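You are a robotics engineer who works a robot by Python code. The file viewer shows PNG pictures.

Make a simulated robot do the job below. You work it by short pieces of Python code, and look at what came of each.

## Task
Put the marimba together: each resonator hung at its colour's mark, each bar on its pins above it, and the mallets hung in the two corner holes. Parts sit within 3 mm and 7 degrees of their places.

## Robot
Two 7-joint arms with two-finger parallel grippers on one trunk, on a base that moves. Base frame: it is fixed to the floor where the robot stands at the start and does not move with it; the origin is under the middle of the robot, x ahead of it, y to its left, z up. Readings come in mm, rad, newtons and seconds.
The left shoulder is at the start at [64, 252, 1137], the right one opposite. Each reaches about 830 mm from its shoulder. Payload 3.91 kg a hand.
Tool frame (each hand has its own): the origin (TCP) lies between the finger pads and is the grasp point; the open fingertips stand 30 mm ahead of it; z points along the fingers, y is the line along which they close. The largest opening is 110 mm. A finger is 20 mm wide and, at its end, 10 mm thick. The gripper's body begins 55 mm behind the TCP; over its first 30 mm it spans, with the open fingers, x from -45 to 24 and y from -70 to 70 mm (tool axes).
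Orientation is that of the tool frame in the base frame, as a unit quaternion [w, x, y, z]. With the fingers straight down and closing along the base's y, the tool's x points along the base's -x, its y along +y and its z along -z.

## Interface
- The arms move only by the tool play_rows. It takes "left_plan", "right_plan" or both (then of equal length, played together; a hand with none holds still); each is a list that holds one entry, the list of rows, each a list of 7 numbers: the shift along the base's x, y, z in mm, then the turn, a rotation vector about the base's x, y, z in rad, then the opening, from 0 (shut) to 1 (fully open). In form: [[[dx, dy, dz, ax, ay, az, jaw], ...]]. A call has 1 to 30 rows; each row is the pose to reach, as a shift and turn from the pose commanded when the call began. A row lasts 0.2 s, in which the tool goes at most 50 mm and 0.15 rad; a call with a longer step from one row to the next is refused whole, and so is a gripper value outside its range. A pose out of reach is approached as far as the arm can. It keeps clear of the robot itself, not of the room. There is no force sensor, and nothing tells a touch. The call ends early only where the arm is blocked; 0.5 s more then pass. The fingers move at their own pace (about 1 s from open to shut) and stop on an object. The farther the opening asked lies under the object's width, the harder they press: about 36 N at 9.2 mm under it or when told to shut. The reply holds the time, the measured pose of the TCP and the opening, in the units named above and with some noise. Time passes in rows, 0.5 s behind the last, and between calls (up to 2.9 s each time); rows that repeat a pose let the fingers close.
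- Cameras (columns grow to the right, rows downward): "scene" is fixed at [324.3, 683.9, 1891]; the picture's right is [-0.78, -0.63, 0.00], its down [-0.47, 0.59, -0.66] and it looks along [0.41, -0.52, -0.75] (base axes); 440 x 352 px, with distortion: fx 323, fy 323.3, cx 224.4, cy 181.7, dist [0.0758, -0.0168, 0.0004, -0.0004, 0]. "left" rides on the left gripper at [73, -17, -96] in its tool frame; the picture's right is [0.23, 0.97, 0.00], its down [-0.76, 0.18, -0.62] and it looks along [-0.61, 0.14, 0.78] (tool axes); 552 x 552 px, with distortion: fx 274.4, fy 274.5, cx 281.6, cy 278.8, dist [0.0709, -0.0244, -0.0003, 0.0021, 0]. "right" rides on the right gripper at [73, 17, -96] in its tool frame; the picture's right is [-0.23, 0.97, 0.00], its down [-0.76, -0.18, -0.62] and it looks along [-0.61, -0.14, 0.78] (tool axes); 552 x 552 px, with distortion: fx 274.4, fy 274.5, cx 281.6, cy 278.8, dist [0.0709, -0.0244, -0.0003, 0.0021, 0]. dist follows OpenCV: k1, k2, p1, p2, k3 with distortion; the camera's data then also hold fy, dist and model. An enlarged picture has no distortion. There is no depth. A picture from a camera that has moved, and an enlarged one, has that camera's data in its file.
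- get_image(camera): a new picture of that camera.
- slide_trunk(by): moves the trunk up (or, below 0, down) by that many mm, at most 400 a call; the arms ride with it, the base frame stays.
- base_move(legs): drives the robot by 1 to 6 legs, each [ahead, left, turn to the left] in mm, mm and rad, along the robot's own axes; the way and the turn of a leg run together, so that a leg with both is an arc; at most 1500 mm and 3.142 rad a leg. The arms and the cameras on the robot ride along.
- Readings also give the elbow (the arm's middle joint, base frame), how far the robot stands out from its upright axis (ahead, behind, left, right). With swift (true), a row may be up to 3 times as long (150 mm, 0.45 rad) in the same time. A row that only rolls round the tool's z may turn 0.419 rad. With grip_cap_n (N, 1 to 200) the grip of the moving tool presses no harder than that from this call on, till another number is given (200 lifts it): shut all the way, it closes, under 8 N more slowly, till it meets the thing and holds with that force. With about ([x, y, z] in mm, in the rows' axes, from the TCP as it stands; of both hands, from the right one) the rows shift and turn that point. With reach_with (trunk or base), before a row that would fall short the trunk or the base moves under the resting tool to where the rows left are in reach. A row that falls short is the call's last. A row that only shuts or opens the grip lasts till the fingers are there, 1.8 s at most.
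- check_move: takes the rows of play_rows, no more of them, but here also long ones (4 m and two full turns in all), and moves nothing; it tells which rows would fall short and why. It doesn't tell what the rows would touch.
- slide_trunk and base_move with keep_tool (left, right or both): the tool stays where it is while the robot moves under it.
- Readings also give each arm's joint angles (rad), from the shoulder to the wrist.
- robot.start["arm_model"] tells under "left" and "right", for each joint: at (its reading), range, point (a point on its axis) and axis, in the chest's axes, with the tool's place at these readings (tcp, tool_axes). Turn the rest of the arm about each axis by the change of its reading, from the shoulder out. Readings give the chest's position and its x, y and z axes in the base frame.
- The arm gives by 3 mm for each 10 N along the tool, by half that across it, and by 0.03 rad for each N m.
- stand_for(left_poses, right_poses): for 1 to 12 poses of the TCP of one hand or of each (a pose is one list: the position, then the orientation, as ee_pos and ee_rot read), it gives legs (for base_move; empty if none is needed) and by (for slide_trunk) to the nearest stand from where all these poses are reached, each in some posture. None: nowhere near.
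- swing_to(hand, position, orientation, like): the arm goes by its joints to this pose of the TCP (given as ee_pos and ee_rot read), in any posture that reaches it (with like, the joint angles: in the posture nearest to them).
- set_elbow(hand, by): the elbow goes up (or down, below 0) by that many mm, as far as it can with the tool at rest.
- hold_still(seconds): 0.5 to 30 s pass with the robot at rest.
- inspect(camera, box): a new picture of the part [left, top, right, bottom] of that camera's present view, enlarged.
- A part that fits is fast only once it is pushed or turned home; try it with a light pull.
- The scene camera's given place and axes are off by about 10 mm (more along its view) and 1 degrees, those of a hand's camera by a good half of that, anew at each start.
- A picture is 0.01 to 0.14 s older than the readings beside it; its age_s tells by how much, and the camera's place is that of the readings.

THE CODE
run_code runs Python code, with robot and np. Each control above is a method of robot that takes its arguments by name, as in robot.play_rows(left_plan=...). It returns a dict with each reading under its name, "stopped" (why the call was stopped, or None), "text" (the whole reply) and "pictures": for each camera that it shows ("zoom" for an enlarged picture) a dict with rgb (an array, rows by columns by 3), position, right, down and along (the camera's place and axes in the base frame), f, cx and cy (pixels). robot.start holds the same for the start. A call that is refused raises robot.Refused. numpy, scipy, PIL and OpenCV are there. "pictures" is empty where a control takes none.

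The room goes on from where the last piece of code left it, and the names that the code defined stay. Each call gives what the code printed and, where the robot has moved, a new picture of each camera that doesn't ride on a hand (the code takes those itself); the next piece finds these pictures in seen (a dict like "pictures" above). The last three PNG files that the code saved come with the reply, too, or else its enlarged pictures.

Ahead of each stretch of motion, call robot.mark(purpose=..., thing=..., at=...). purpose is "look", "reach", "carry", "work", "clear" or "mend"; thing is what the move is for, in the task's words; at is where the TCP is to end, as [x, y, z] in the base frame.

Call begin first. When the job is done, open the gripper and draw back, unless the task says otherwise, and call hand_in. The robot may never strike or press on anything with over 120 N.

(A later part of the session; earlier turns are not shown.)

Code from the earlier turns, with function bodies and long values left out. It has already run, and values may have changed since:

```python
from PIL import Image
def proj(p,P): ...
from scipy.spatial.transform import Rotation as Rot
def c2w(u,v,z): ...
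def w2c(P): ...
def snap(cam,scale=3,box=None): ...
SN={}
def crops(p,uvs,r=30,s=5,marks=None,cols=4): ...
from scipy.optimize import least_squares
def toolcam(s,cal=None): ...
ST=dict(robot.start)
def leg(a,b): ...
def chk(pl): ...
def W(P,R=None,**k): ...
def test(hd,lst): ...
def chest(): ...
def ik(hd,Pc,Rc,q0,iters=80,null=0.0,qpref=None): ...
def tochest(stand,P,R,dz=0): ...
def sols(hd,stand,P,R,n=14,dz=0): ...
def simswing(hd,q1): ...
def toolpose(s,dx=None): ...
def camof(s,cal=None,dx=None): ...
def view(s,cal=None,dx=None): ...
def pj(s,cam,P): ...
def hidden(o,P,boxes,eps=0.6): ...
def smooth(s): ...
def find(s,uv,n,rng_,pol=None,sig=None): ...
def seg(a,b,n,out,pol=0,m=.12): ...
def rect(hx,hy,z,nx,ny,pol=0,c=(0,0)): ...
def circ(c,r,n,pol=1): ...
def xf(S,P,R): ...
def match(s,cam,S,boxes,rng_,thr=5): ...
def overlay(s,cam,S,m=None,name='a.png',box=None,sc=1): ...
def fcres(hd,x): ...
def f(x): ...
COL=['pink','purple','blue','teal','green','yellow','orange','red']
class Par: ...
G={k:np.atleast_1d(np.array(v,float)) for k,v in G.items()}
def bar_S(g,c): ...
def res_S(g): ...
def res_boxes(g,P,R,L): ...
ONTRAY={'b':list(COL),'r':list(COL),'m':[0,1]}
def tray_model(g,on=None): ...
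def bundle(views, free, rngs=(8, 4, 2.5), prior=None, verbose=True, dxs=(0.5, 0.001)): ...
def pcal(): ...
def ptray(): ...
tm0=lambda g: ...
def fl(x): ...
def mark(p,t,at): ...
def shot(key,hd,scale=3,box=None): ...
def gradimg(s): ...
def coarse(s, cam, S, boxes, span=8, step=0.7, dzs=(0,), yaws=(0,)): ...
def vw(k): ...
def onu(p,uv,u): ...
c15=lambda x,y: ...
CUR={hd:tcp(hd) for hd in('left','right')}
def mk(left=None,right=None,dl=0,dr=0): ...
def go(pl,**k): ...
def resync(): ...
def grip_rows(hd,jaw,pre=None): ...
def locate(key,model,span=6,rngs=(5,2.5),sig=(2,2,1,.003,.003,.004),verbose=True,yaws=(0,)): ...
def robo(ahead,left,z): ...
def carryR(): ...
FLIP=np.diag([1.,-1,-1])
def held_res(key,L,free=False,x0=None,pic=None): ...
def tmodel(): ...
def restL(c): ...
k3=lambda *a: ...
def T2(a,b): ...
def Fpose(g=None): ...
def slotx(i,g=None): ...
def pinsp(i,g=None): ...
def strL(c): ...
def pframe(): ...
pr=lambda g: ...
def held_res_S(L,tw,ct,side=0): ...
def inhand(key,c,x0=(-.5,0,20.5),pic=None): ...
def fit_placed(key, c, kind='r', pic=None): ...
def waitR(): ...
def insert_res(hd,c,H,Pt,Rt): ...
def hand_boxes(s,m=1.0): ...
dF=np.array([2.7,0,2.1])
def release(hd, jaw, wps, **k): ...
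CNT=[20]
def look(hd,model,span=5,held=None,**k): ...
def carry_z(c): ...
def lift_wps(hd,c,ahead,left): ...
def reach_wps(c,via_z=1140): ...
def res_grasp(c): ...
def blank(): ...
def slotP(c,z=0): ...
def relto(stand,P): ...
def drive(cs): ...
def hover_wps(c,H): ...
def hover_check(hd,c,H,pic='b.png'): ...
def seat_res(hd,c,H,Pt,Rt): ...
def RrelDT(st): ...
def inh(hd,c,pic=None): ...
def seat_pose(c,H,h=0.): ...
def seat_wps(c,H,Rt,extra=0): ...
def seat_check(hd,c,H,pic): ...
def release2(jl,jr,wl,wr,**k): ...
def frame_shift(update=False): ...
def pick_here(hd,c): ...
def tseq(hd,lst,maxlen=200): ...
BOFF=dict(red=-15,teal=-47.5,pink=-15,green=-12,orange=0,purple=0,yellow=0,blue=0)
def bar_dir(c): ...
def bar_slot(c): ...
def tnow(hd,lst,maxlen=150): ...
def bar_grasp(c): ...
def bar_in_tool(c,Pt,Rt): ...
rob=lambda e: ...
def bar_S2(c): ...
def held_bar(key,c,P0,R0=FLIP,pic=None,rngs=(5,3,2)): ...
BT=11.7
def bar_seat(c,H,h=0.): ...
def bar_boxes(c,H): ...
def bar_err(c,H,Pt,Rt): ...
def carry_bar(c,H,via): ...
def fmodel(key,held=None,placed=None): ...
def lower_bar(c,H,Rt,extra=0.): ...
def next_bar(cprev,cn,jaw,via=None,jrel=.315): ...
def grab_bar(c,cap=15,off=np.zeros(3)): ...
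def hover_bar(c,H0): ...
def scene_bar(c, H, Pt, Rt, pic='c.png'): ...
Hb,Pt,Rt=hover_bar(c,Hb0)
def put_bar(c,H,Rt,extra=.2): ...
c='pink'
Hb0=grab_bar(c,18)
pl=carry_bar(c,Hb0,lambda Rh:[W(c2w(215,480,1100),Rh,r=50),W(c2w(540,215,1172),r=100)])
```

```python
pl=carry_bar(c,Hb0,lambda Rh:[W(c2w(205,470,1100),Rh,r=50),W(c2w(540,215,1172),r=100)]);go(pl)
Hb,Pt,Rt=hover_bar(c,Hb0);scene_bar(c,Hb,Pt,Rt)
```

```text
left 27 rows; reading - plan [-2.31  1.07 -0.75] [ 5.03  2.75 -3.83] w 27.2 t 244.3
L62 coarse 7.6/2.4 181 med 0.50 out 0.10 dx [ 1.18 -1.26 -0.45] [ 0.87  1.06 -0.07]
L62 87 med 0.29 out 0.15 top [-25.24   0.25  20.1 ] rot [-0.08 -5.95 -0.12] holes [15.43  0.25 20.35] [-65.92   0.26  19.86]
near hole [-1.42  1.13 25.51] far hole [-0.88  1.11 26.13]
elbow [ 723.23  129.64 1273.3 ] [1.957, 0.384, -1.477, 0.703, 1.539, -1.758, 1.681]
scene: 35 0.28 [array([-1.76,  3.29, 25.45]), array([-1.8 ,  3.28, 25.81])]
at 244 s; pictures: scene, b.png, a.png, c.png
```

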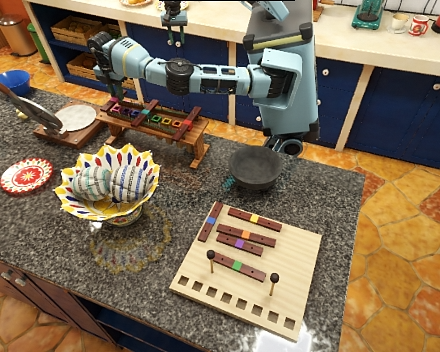

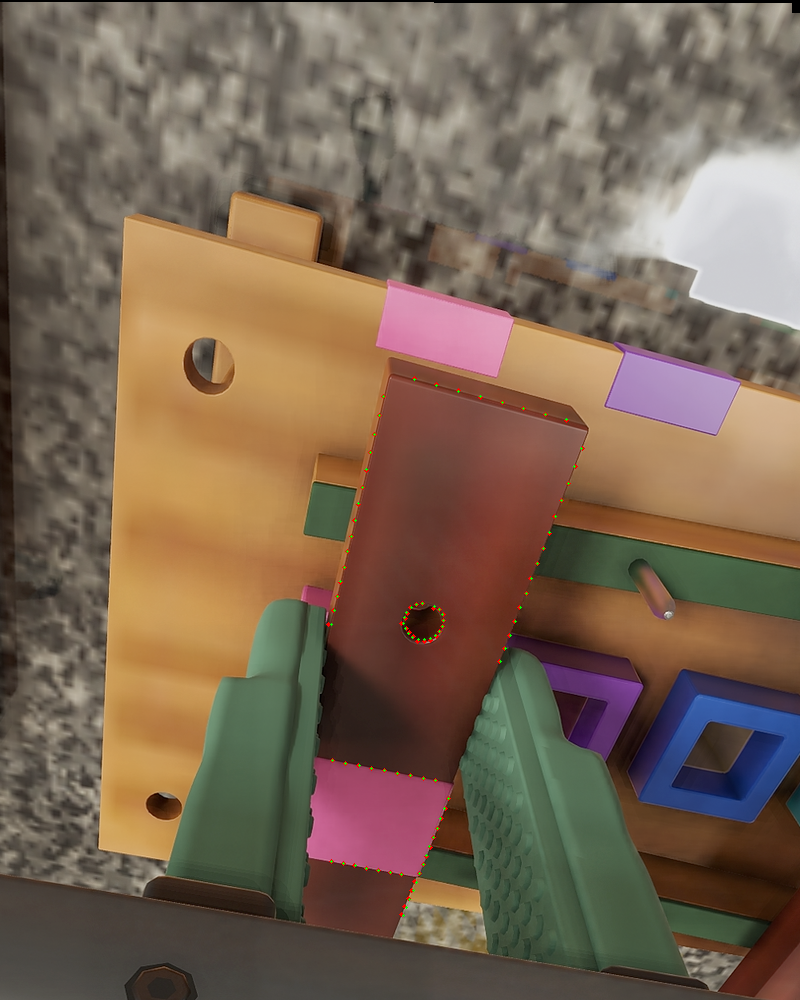

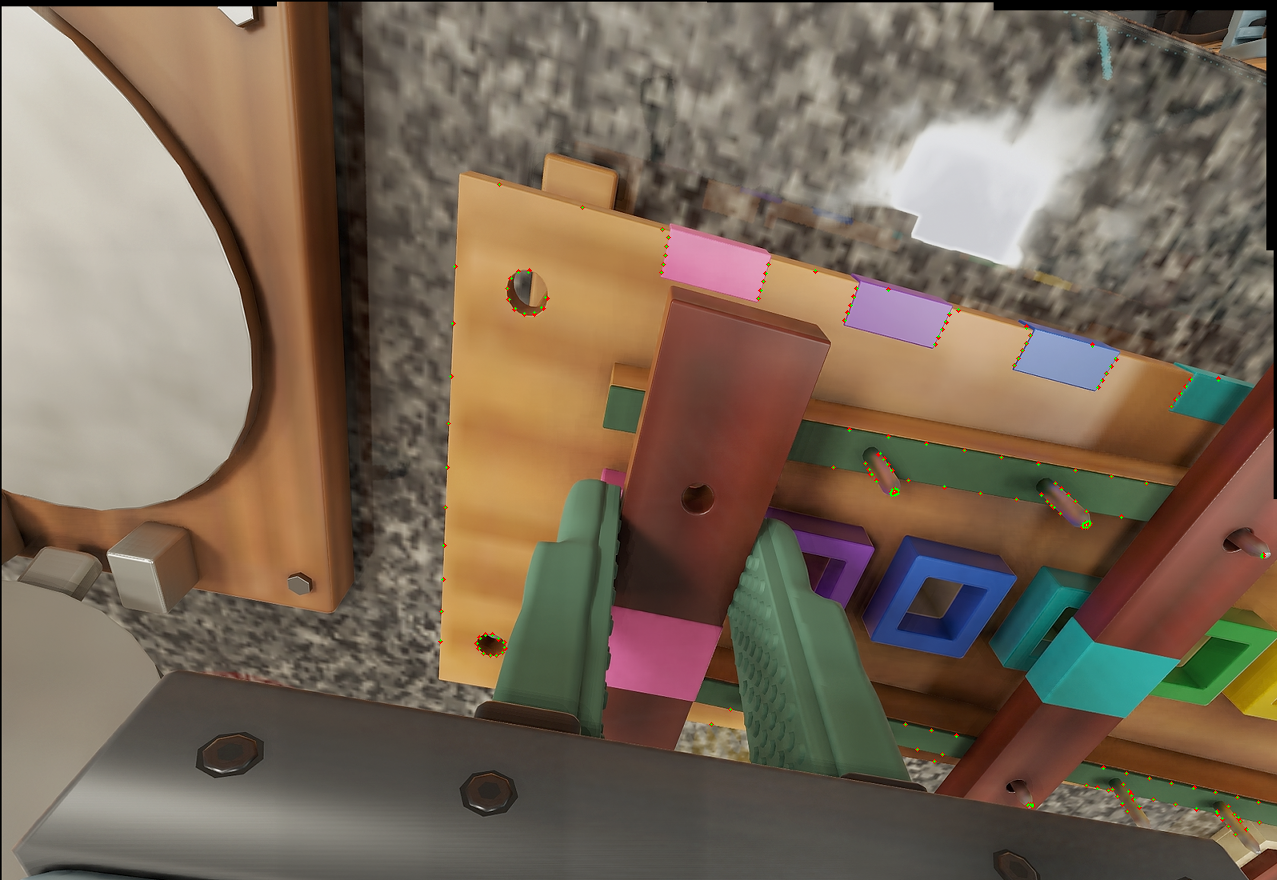

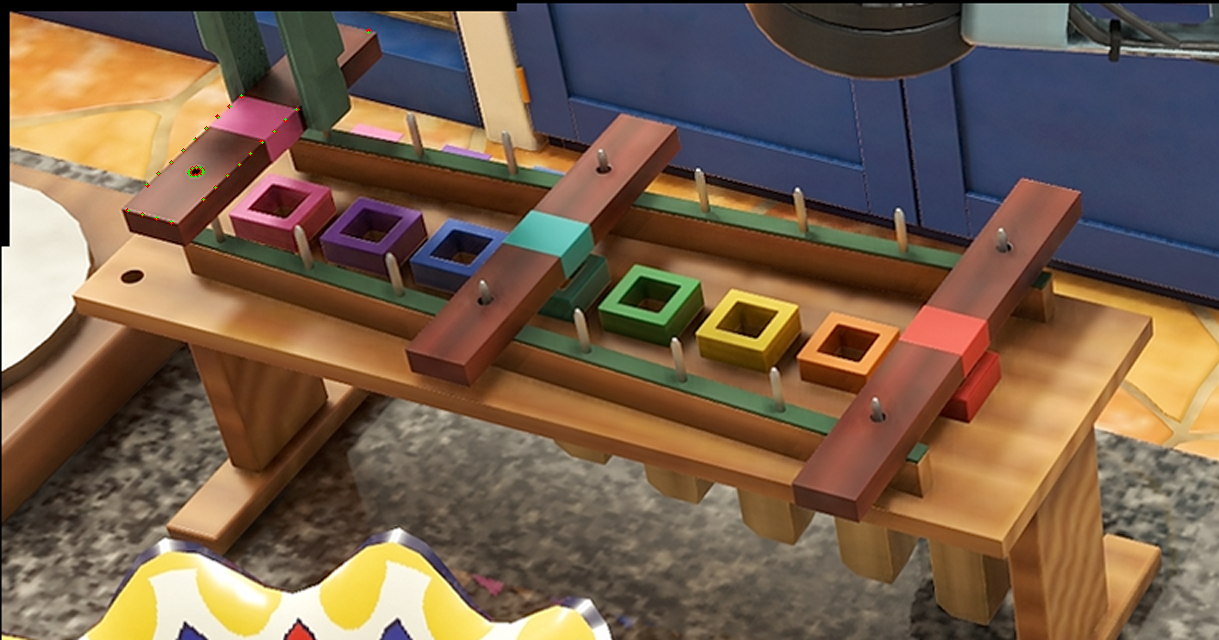

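```python
frame_shift(True)
Hb,Pt,Rt=hover_bar(c,Hb0);scene_bar(c,Hb,Pt,Rt)
kk='L%d'%CNT[0];Pf,Rf=Fpose();v_=vw(kk)
Image.fromarray(crops(SN[kk],[proj(v_,Pf+Rf@p) for p in([slotx(1),-pinsp(1)/2,41],[slotx(2),-pinsp(2)/2,41],[slotx(3),pinsp(3)/2,41],[G['fc'][0],-G['fc'][1],0],[G['fc'][0],G['fc'][1],0],[G['fd'][1],-G['fd'][2],0],[G['fd'][1],G['fd'][2],0])]+[proj(v_,Pt+Rt@(Hb[0]+Hb[1][:,0]*G['bs'][0]/2))],r=32,s=4)).save('a.png')
```

```text
frame moved by [-0.26  0.66] 0.121 266 0.21
L63 coarse 7.5/2.4 180 med 0.48 out 0.10 dx [ 1.13 -1.24 -0.44] [ 0.76  1.01 -0.2 ]
L63 87 med 0.27 out 0.15 top [-25.25   0.25  20.11] rot [-0.08 -6.04 -0.11] holes [15.43  0.25 20.35] [-65.93   0.26  19.86]
near hole [-1.43  1.14 25.51] far hole [-0.89  1.12 26.14]
elbow [ 723.23  129.64 1273.3 ] [1.957, 0.384, -1.477, 0.703, 1.539, -1.758, 1.681]
scene: 35 0.28 [array([-1.73,  3.28, 25.46]), array([-1.78,  3.27, 25.81])]
at 244 s; pictures: b.png, c.png, a.png
```

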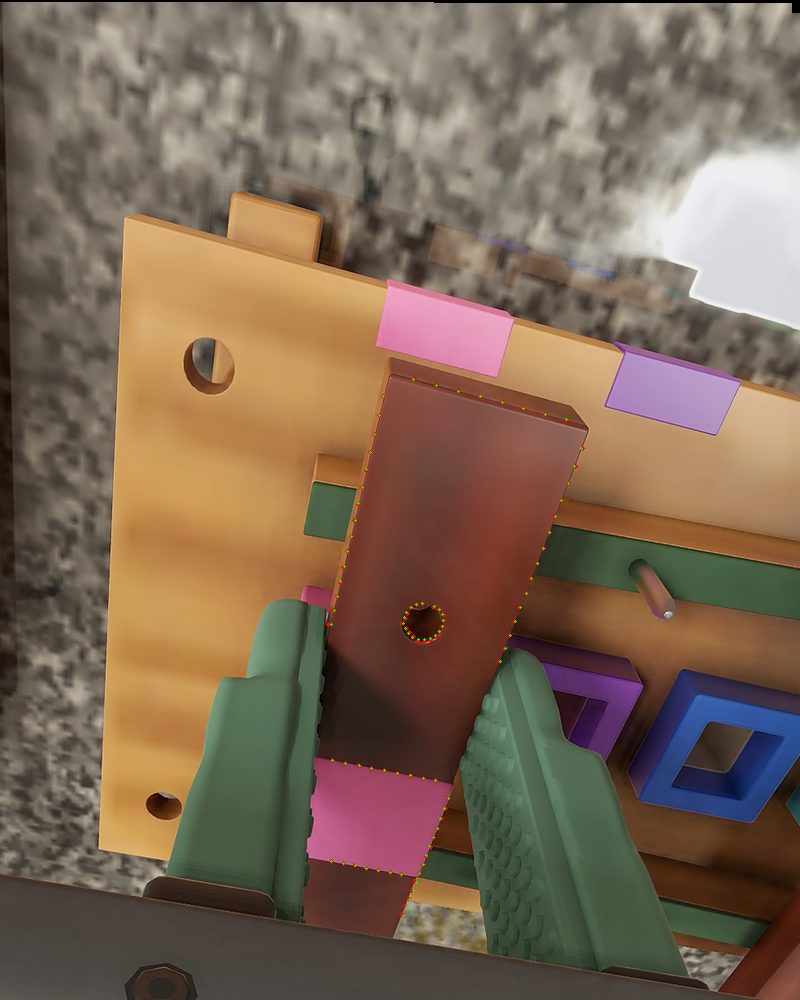

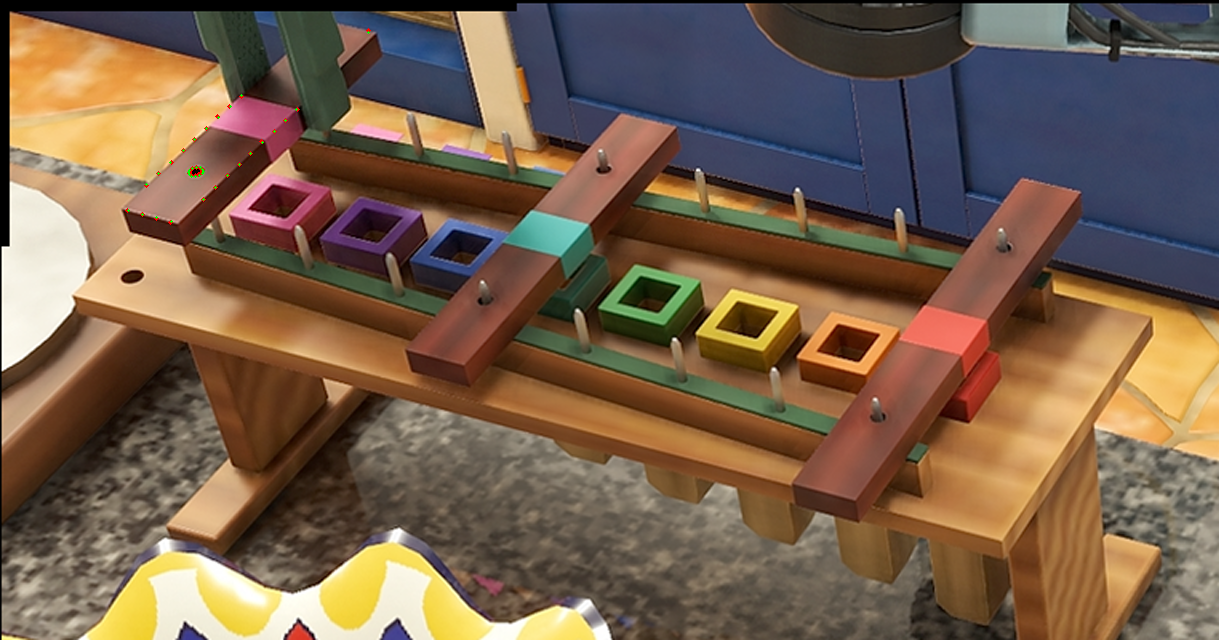

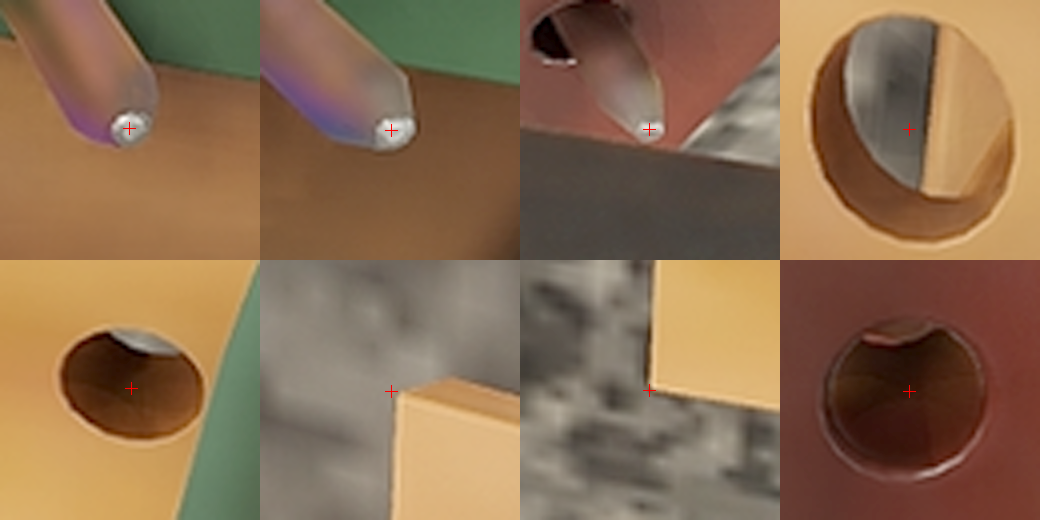

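```python
def scene_bar(c,H,Pt,Rt,pic='c.png'):
    s=snap('scene',6,[88,88,216,172]);cam=camof(s);Pf,Rf=Fpose();i_=COL.index(c);S0_=bar_S(G,c)
    P0=Pt+Rt@H[0]+dF;R0=Rt@H[1];SS=lambda x:xf(S0_,P0+x[:3],Rot.from_rotvec(x[3:]).as_matrix()@R0);x=np.zeros(6)
    B=[(c_+dF,R_,hs+2) for c_,R_,hs in hand_boxes(SN['L%d'%CNT[0]])]
    for rg_ in(5,3,2):
        i,q,n=match(s,cam,SS(x),B,rg_);E=lambda x:((pj(s,cam,SS(x)[i,:3])-q)*n).sum(1)
        x=least_squares(lambda x:np.r_[rob(E(x)),x/np.r_[1.5,1.5,.4,.004,.004,.02]],x,x_scale=[1,1,1,.01,.01,.01]).x
    R=Rot.from_rotvec(x[3:]).as_matrix()@R0;hs=G['bs'][i_]/2
    print('scene:',len(i),np.median(np.abs(E(x))).round(2),[Rf.T@(P0+x[:3]-dF+g*hs*R[:,0]-R[:,2]*BT-Pf)-[slotx(i_),-g*pinsp(i_)/2,G['fh'][0]] for g in(1,-1)])
    overlay(s,cam,SS(x),(i,q,n),pic,[0,0,762,400],1.6)
    if len(i)<15: return H
    # the point nearest to both cameras' rays
    oh=Pt+Rt@toolcam(SN['L%d'%CNT[0]])['position'];Xh=Pt+Rt@(H[0]+H[1][:,0]*hs*.5);Xs=P0+x[:3]-dF+R[:,0]*hs*.5
    dh=(Xh-oh)/np.linalg.norm(Xh-oh);ds=(Xs-cam[0])/np.linalg.norm(Xs-cam[0])
    Wh=(np.eye(3)-np.outer(dh,dh))/.25**2+np.outer(dh,dh)/.9**2;Ws=(np.eye(3)-np.outer(ds,ds))/.6**2
    X=np.linalg.solve(Wh+Ws,Wh@Xh+Ws@Xs);print('fused shift',Rf.T@(X-Xh));return H[0]+Rt.T@(X-Xh),H[1]
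Hb=scene_bar(c,Hb,Pt,Rt);bar_err(c,Hb,Pt,Rt)
e=put_bar(c,Hb,Rt)
```

```text
scene: 35 0.3 [array([-1.72,  3.28, 25.46]), array([-1.78,  3.26, 25.81])]
fused shift [-0.05  0.57 -0.76]
near hole [-1.48  1.71 24.75] far hole [-0.94  1.69 25.38]
[4] every row is in reach
left 4 rows; reading - plan [-2.35  1.75  2.54] [ 0.19 -4.28  5.01] w 27.2 t 245.4
L64 coarse 7.3/2.5 121 med 0.60 out 0.07 dx [ 2.6  -0.71 -0.6 ] [ 0.01  0.11 -2.2 ]
L64 86 med 0.46 out 0.10 top [-25.82   0.45  20.72] rot [-1.02 -6.6  -3.09] holes [14.85  0.33 20.99] [-66.5    0.58  20.46]
near hole [-0.05 -0.2   0.67] far hole [-0.46 -0.22  0.66]
scene: 33 0.14 [array([0.47, 0.54, 0.76]), array([-0.4 ,  0.52,  0.55])]
fused shift [ 0.06  0.18 -0.16]
at 245 s; pictures: scene, b.png, c.png
```

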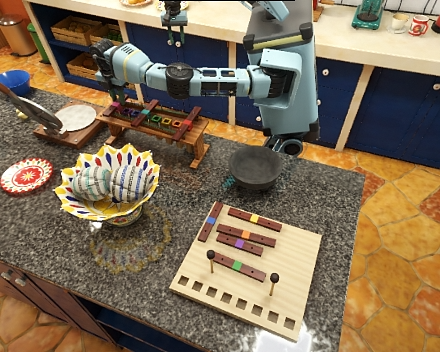

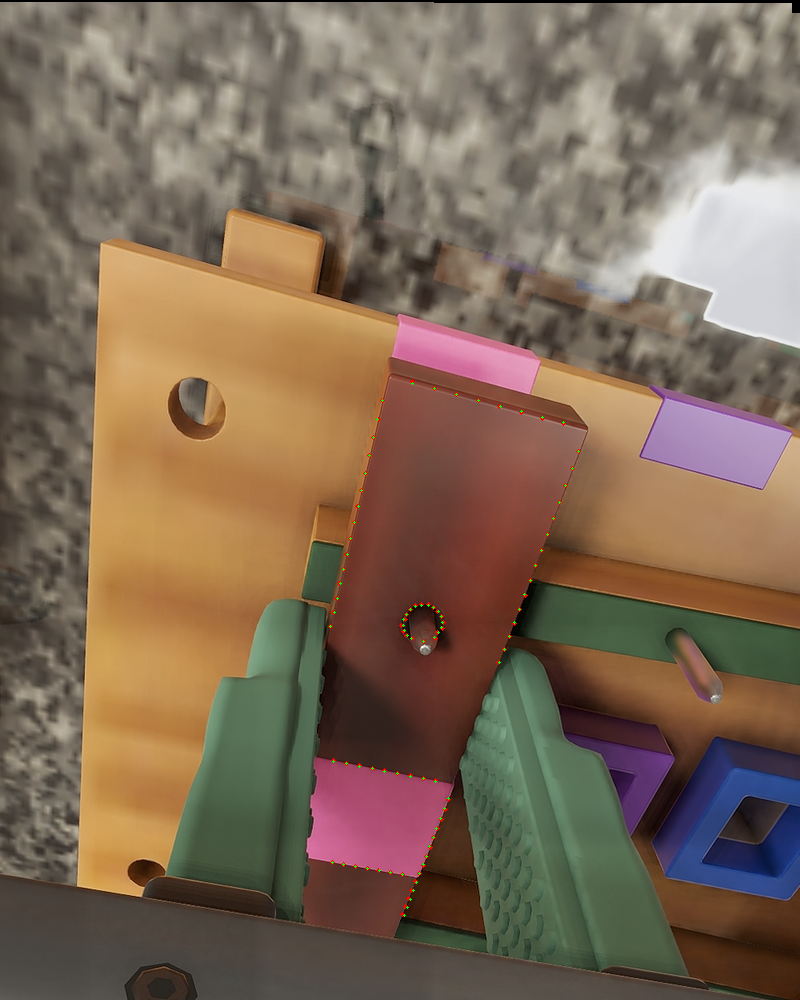

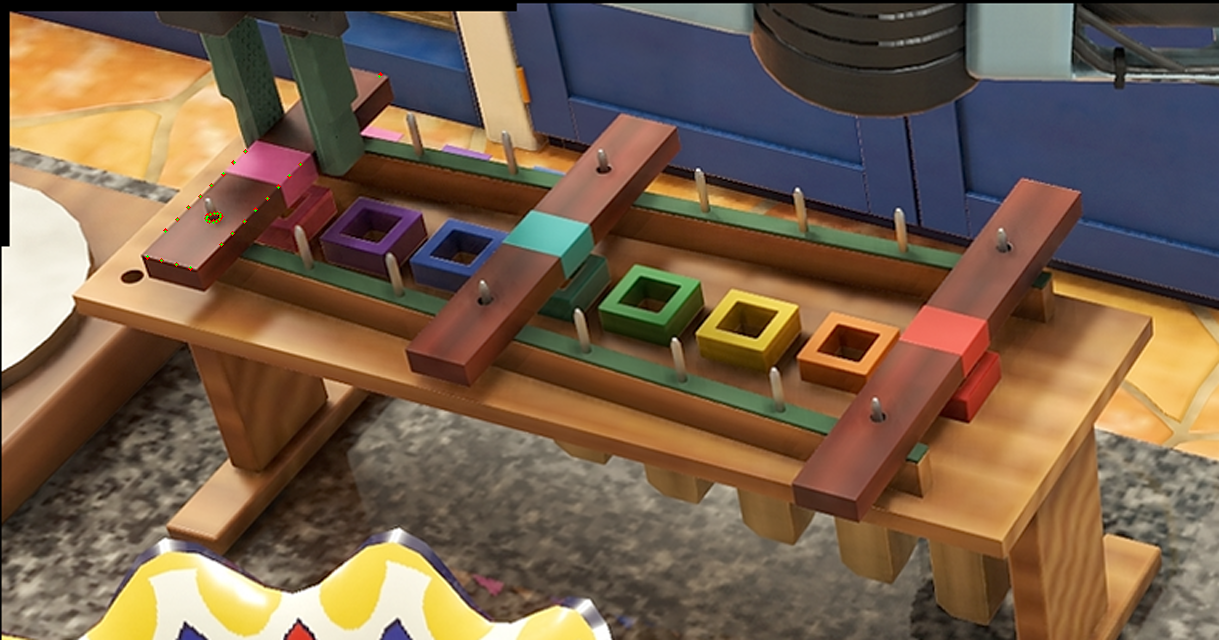

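```python
BOFF['orange']=35
k=next_bar('pink','orange',.315)
print(ST['left_width'])
```

```text
[26] every row is in reach
left 26 rows; reading - plan [-1.95  0.97  0.77] [ 2.32 -1.61 -3.45] w 34.2 t 251.3
L65 coarse 6.6/1.4 149 med 0.40 out 0.11 dx [ 4.29 -0.08 -0.25] [-1.35 -1.5   1.21]
bar in tool [32.59  0.95 41.17] [-0.95 -4.31 -2.62] elbow [ 182.83  185.77 1236.2 ] [1.777, 2.311, -1.707, 1.518, 1.613, -1.401, 2.183]
34.2
at 251 s; pictures: scene, a.png
```

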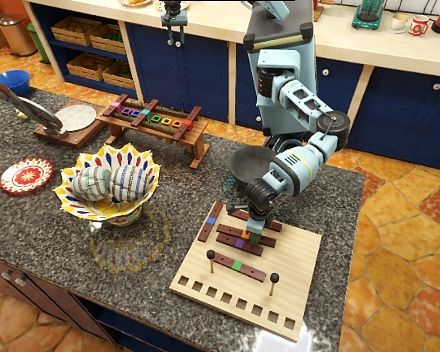

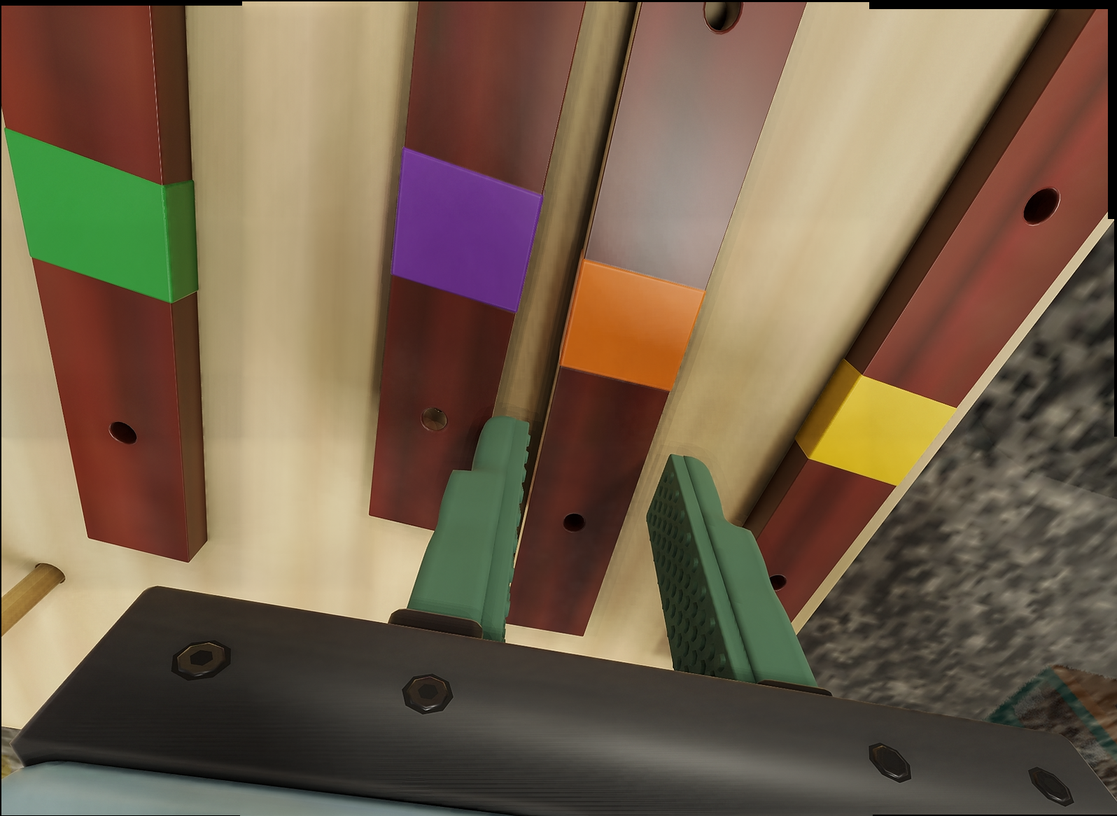

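```python
c='orange';Pg,Rg=bar_grasp(c);off=Rg[:,1]*1.2
go(mk(left=[W(Pg+off+[0,0,11.5],Rg,v=6)]))
k,Pt,Rt=look('left','tray',span=4);H=bar_in_tool(c,Pt,Rt);print(H[0],Rot.from_matrix(H[1]@FLIP.T).as_rotvec()*1000)
ylat=(H[0]-H[1][:,0]*H[0][0])[1];print('bar at y',ylat)
def grab_bar(c,cap=15,off=np.zeros(3),pre=12):
    Pg,Rg=bar_grasp(c);Pg=Pg+off;mark('reach',c+' bar',Pg);Rt=CUR['left'][1]
    Rg=Rot.from_rotvec(Rot.from_matrix(Rg@Rt.T).as_rotvec()*.7).as_matrix()@Rt
    go(grip_rows('left',0.,mk(left=[W(Pg+[0,0,pre],Rg,v=6,r=1),W(Pg,v=8)])),grip_cap_n=cap)
    assert 25.5<ST['left_width']<29
    ONTRAY['b'].remove(c)
    k,Pt,Rt=look('left','tray',span=5) if ONTRAY['b'] else (None,)*3
    if k is None:
        CNT[0]+=1;k='L%d'%CNT[0];shot(k,'left');Pt,Rt=CUR['left']
    H=bar_in_tool(c,Pt,Rt);print('tray says',H[0],Rot.from_matrix(H[1]@FLIP.T).as_rotvec()*1000)
    rv=Rot.from_matrix(H[1]@FLIP.T).as_rotvec()*[.5,1,0]+[0,0,.002];R0=Rot.from_rotvec(rv).as_matrix()@FLIP
    P0=H[0]*[1,0,1]+[0,.25+.002*H[0][0],0]
    return held_bar(k,c,P0,R0,pic='b.png',rngs=(8,4,2))
if abs(ylat+1.2)<1.3: Hb0=grab_bar(c,20,off,pre=9.5)
```

```text
left 2 rows; reading - plan [-2.07  0.99 -0.73] [-2.68  3.58  6.75] w 34.2 t 252.1
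L66 coarse 5.4/1.5 138 med 0.38 out 0.07 dx [4.98 1.33 0.81] [-0.68 -1.25  0.23]
[34.37 -1.19 32.83] [2.02 4.22 5.52]
bar at y -1.3806599205218077
left 3 rows; reading - plan [-4.17  0.49 -0.33] [ 3.33 -2.58 -3.14] w 27.4 t 253.3
L67 coarse 7.1/1.3 94 med 0.34 out 0.05 dx [4.92 0.54 0.18] [-0.03 -1.44 -0.19]
tray says [35.99 -0.58 21.43] [-0.63 -2.7  -3.54]
L67 96 med 0.23 out 0.16 top [36.29  0.18 21.29] rot [-0.   -6.06 -3.07] holes [91.87  0.01 21.62] [-19.29   0.35  20.95]
at 253 s; pictures: scene, b.png
```

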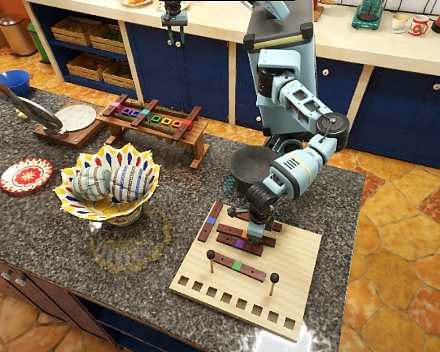

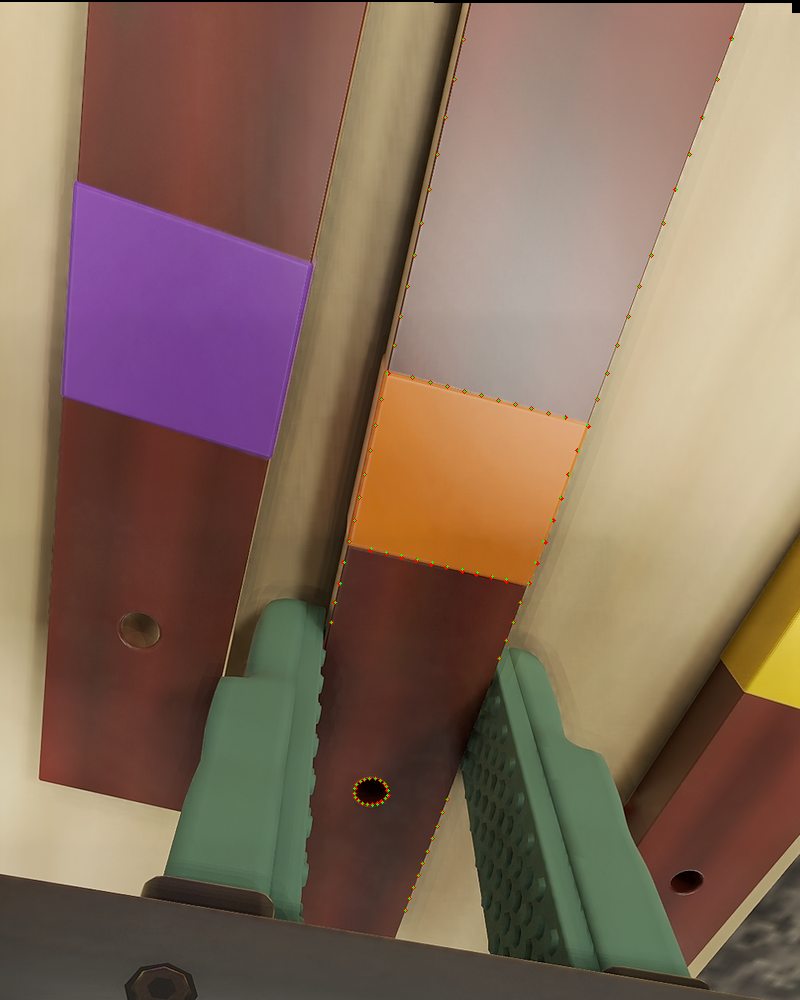

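```python
def half(R0,R1,f): return Rot.from_rotvec(Rot.from_matrix(R1@R0.T).as_rotvec()*f).as_matrix()@R0
def via_u(Rh):
    g=w2c(CUR['left'][0]);R0=CUR['left'][1]
    return [W(c2w(g[0]+25,g[1]-35,1100),half(R0,Rh,.2),r=50),W(c2w(545,255,1172),half(R0,Rh,.85),r=90)]
pl=carry_bar(c,Hb0,via_u);chk(pl);go(pl)
Hb,Pt,Rt=hover_bar(c,Hb0);Hb=scene_bar(c,Hb,Pt,Rt);bar_err(c,Hb,Pt,Rt)
```

```text
[20] every row is in reach
left 20 rows; reading - plan [-4.3   0.79 -1.11] [5.78 1.84 4.35] w 27.4 t 257.8
L68 coarse 6.9/2.4 84 med 0.33 out 0.05 dx [ 1.6  -0.36  0.21] [ 2.02 -0.17  0.27]
L68 88 med 0.26 out 0.15 top [36.28  0.12 21.33] rot [ 0.32 -7.34 -3.06] holes [91.86 -0.05 21.73] [-19.3    0.29  20.92]
near hole [-1.59  0.5  26.28] far hole [-2.22  0.46 27.15]
elbow [ 486.59  300.67 1220.4 ] [1.602, 1.286, -0.99, 2.002, 1.67, -1.929, 2.084]
scene: 22 0.24 [array([-1.36,  1.01, 26.34]), array([-2.26,  0.97, 27.05])]
fused shift [ 0.03  0.05 -0.1 ]
near hole [-1.56  0.54 26.18] far hole [-2.19  0.5  27.05]
at 258 s; pictures: scene, b.png, a.png, c.png
```

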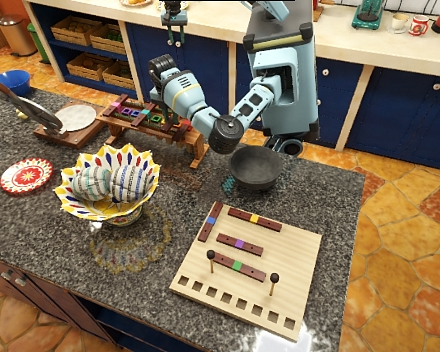

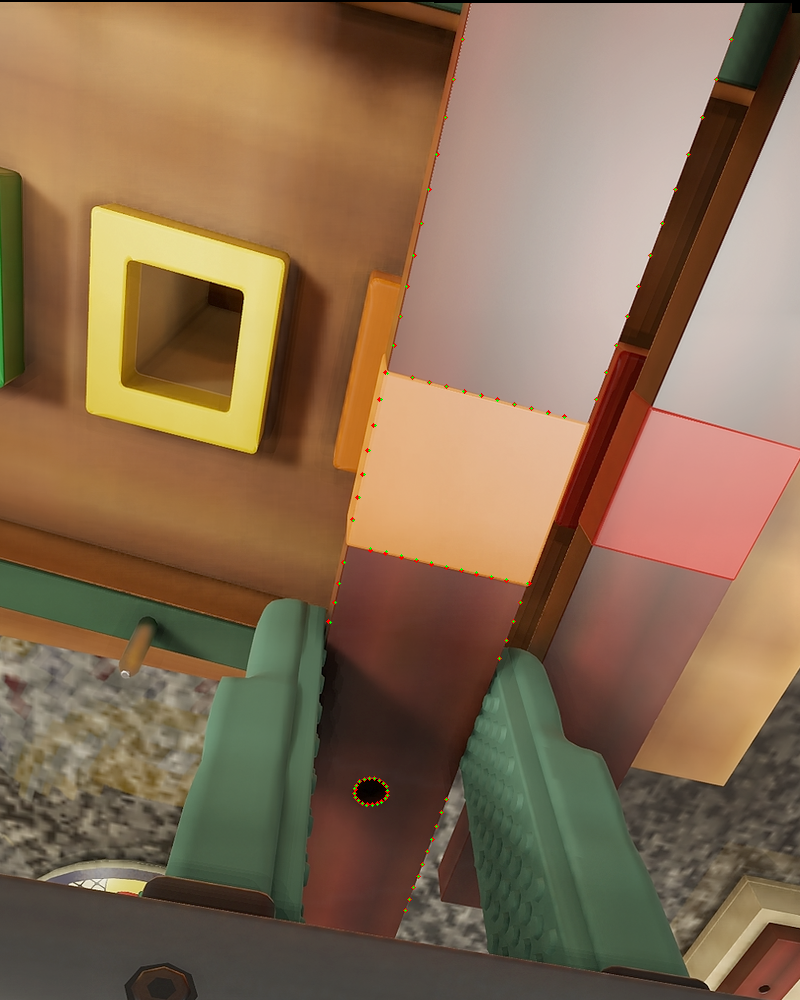

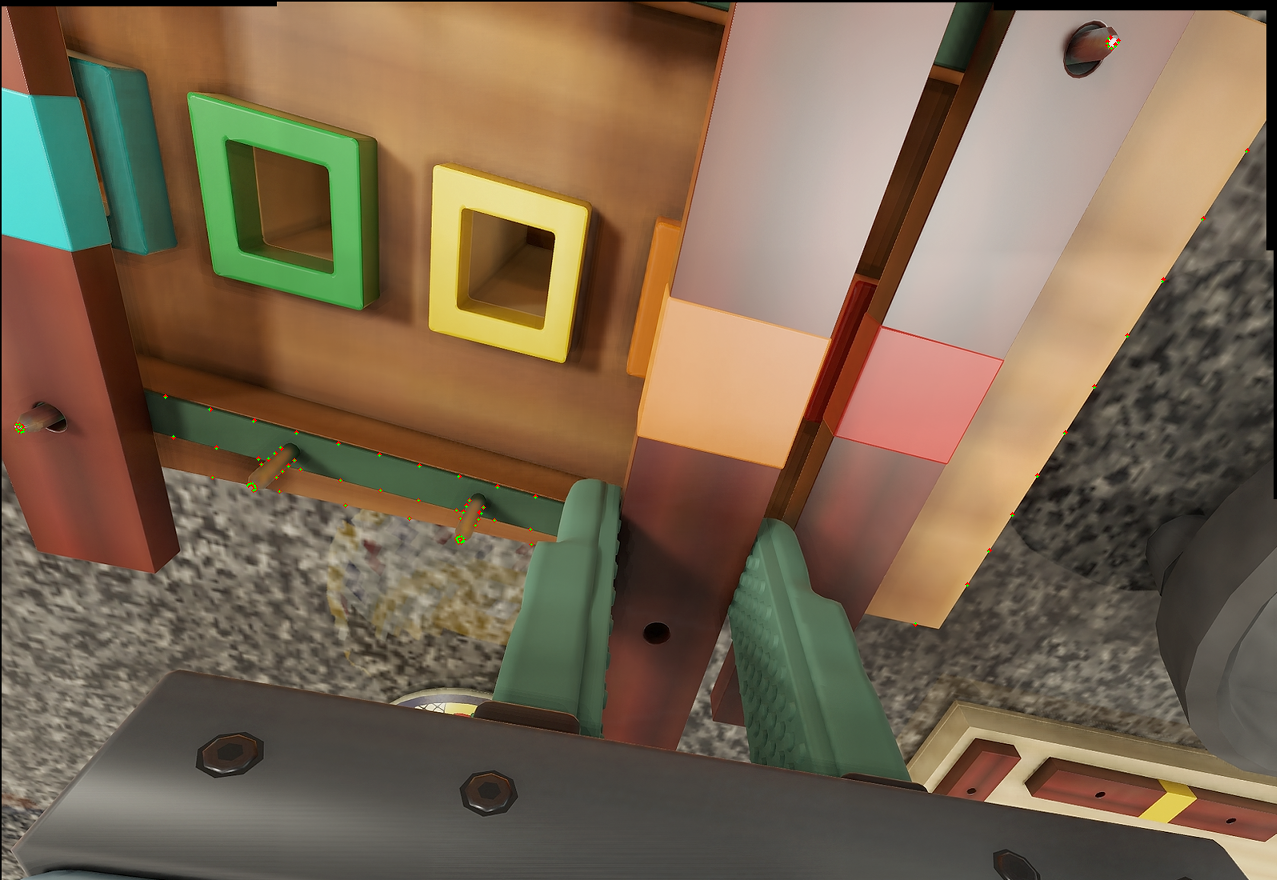

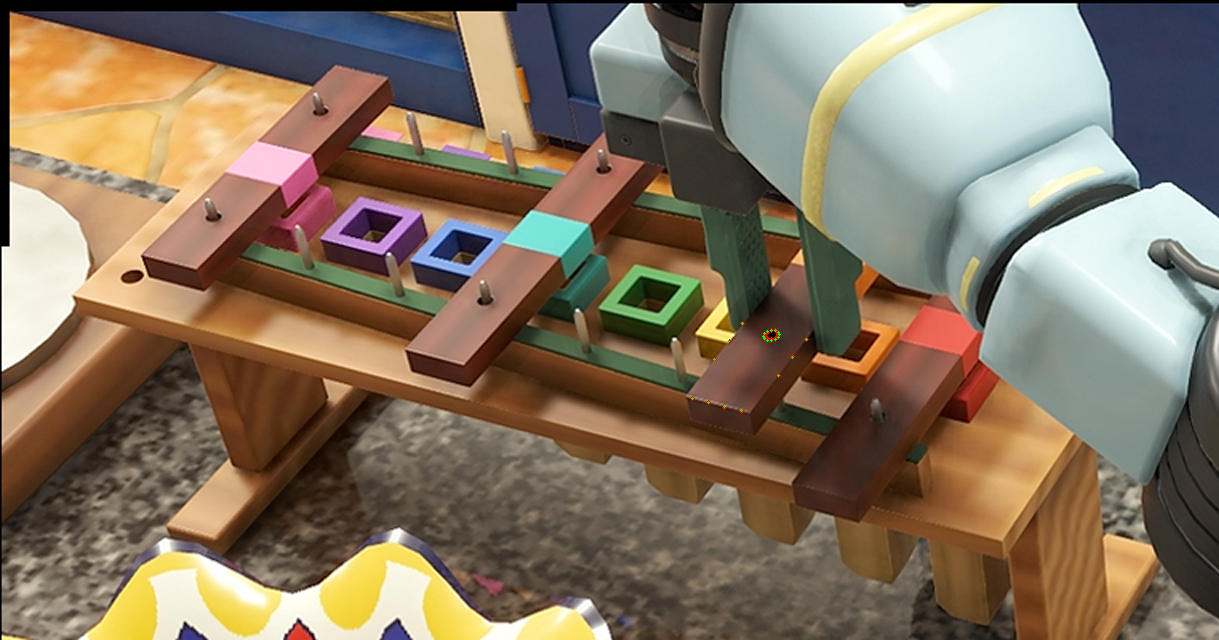

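```python
e=put_bar(c,Hb,Rt)
```

```text
[5] every row is in reach
left 5 rows; reading - plan [ 0.28  0.25 -0.3 ] [-1.67 -3.48 -2.92] w 27.4 t 259.1
L69 coarse 7.0/2.8 84 med 0.31 out 0.05 dx [ 1.83 -1.24  0.28] [0.19 0.49 2.06]
L69 87 med 0.19 out 0.13 top [36.    0.15 21.42] rot [  0.64 -10.81  -2.61] holes [91.58  0.01 22.02] [-19.58   0.3   20.82]
near hole [-0.48 -0.14  0.3 ] far hole [-0.27 -0.17  0.62]
scene: 21 0.16 [array([0.02, 0.43, 0.37]), array([-0.48,  0.4 ,  0.51])]
fused shift [ 0.06  0.06 -0.07]
at 259 s; pictures: scene, b.png, c.png
```

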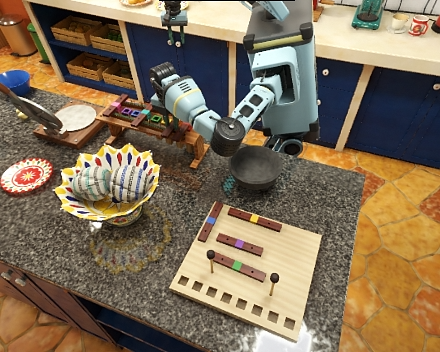

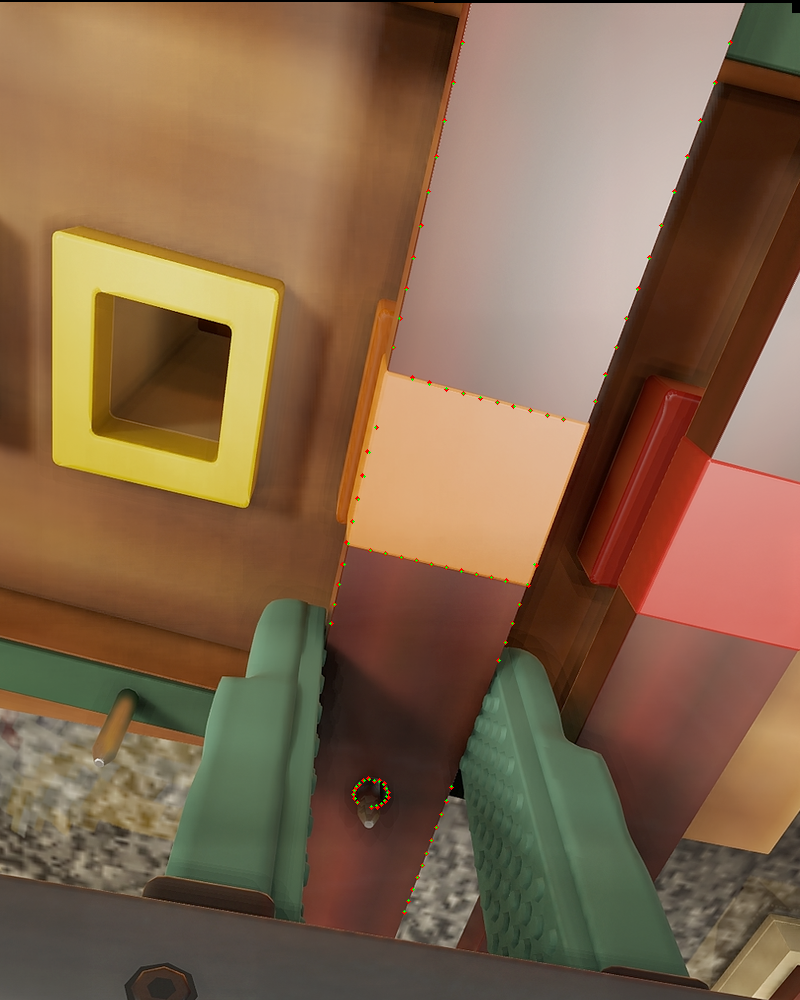

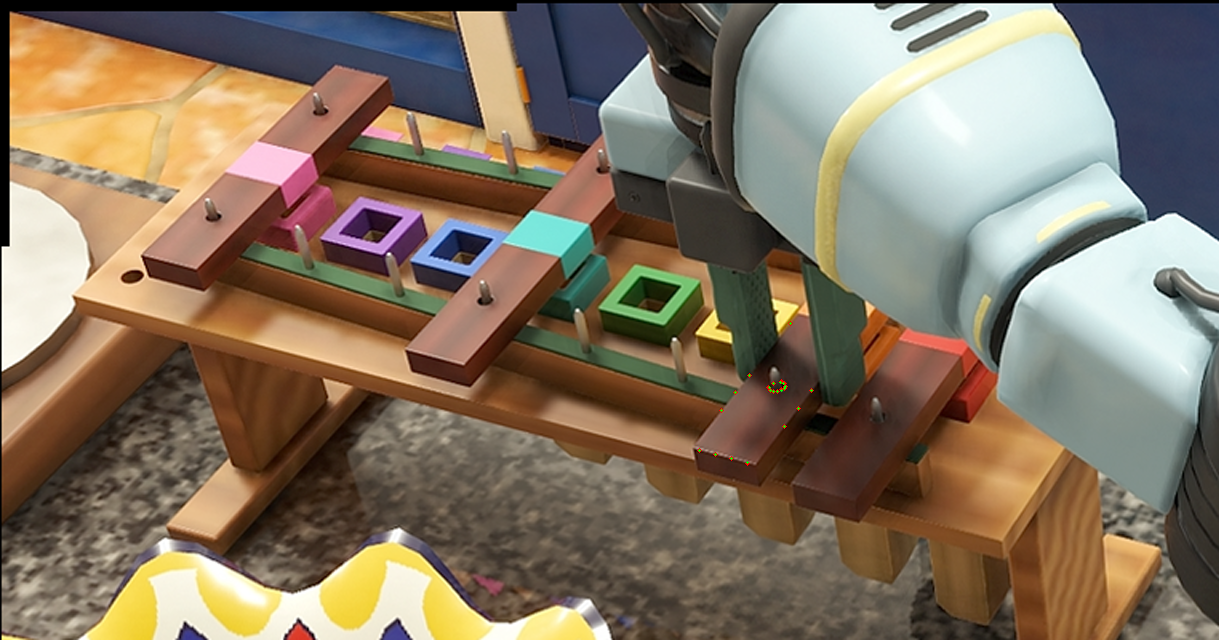

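```python
k=next_bar('orange','yellow',.36)
c='yellow';Hb0=grab_bar(c,15)
pl=carry_bar(c,Hb0,via_u);chk(pl);go(pl)
Hb,Pt,Rt=hover_bar(c,Hb0);Hb=scene_bar(c,Hb,Pt,Rt);bar_err(c,Hb,Pt,Rt)
```

```text
[20] every row is in reach
left 20 rows; reading - plan [-1.02  2.78  1.57] [-5.38 -4.8  -3.28] w 39.2 t 263.8
L70 coarse 7.2/1.5 99 med 0.17 out 0.13 dx [2.62 1.03 1.11] [-0.21 -2.33  0.88]
bar in tool [-2.77  1.95 40.95] [ 6.05 -3.98 -3.36] elbow [ 159.65  155.32 1250.2 ] [1.719, 2.431, -1.7, 1.85, 1.602, -1.36, 2.313]
left 4 rows; reading - plan [-3.12 -2.62 -0.53] [1.41 1.65 5.65] w 27.6 t 265.9
L71 coarse 6.9/1.0 29 med 0.08 out 0.03 dx [ 3.05 -0.25  0.77] [ 0.96  0.22 -0.23]
tray says [ 0.38 -1.92 20.8 ] [ 0.15 -0.94  3.89]
L71 98 med 0.26 out 0.04 top [ 0.53  0.1  20.33] rot [  0.45 -10.56   3.46] holes [53.71  0.29 20.89] [-52.64  -0.08  19.77]
[20] every row is in reach
left 20 rows; reading - plan [-2.34 -0.53 -1.56] [ 3.37  0.5  -2.17] w 27.4 t 270.5
L72 coarse 7.2/2.2 166 med 0.38 out 0.08 dx [ 1.19 -0.61 -0.02] [ 0.89  0.77 -1.09]
L72 94 med 0.26 out 0.05 top [ 0.5   0.15 20.36] rot [  1.41 -15.39   3.42] holes [53.68  0.33 21.18] [-52.67  -0.03  19.54]
near hole [-2.12 -0.16 26.04] far hole [-1.78 -0.03 26.95]
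elbow [ 536.85  286.15 1234.8 ] [1.765, 1.131, -1.194, 1.913, 1.665, -1.881, 2.157]
scene: 28 0.24 [array([-1.94,  2.04, 26.02]), array([-3.27,  2.17, 26.58])]
fused shift [-0.04  0.38 -0.82]
near hole [-2.16  0.22 25.22] far hole [-1.81  0.35 26.13]
at 271 s; pictures: scene, b.png, a.png, c.png
```

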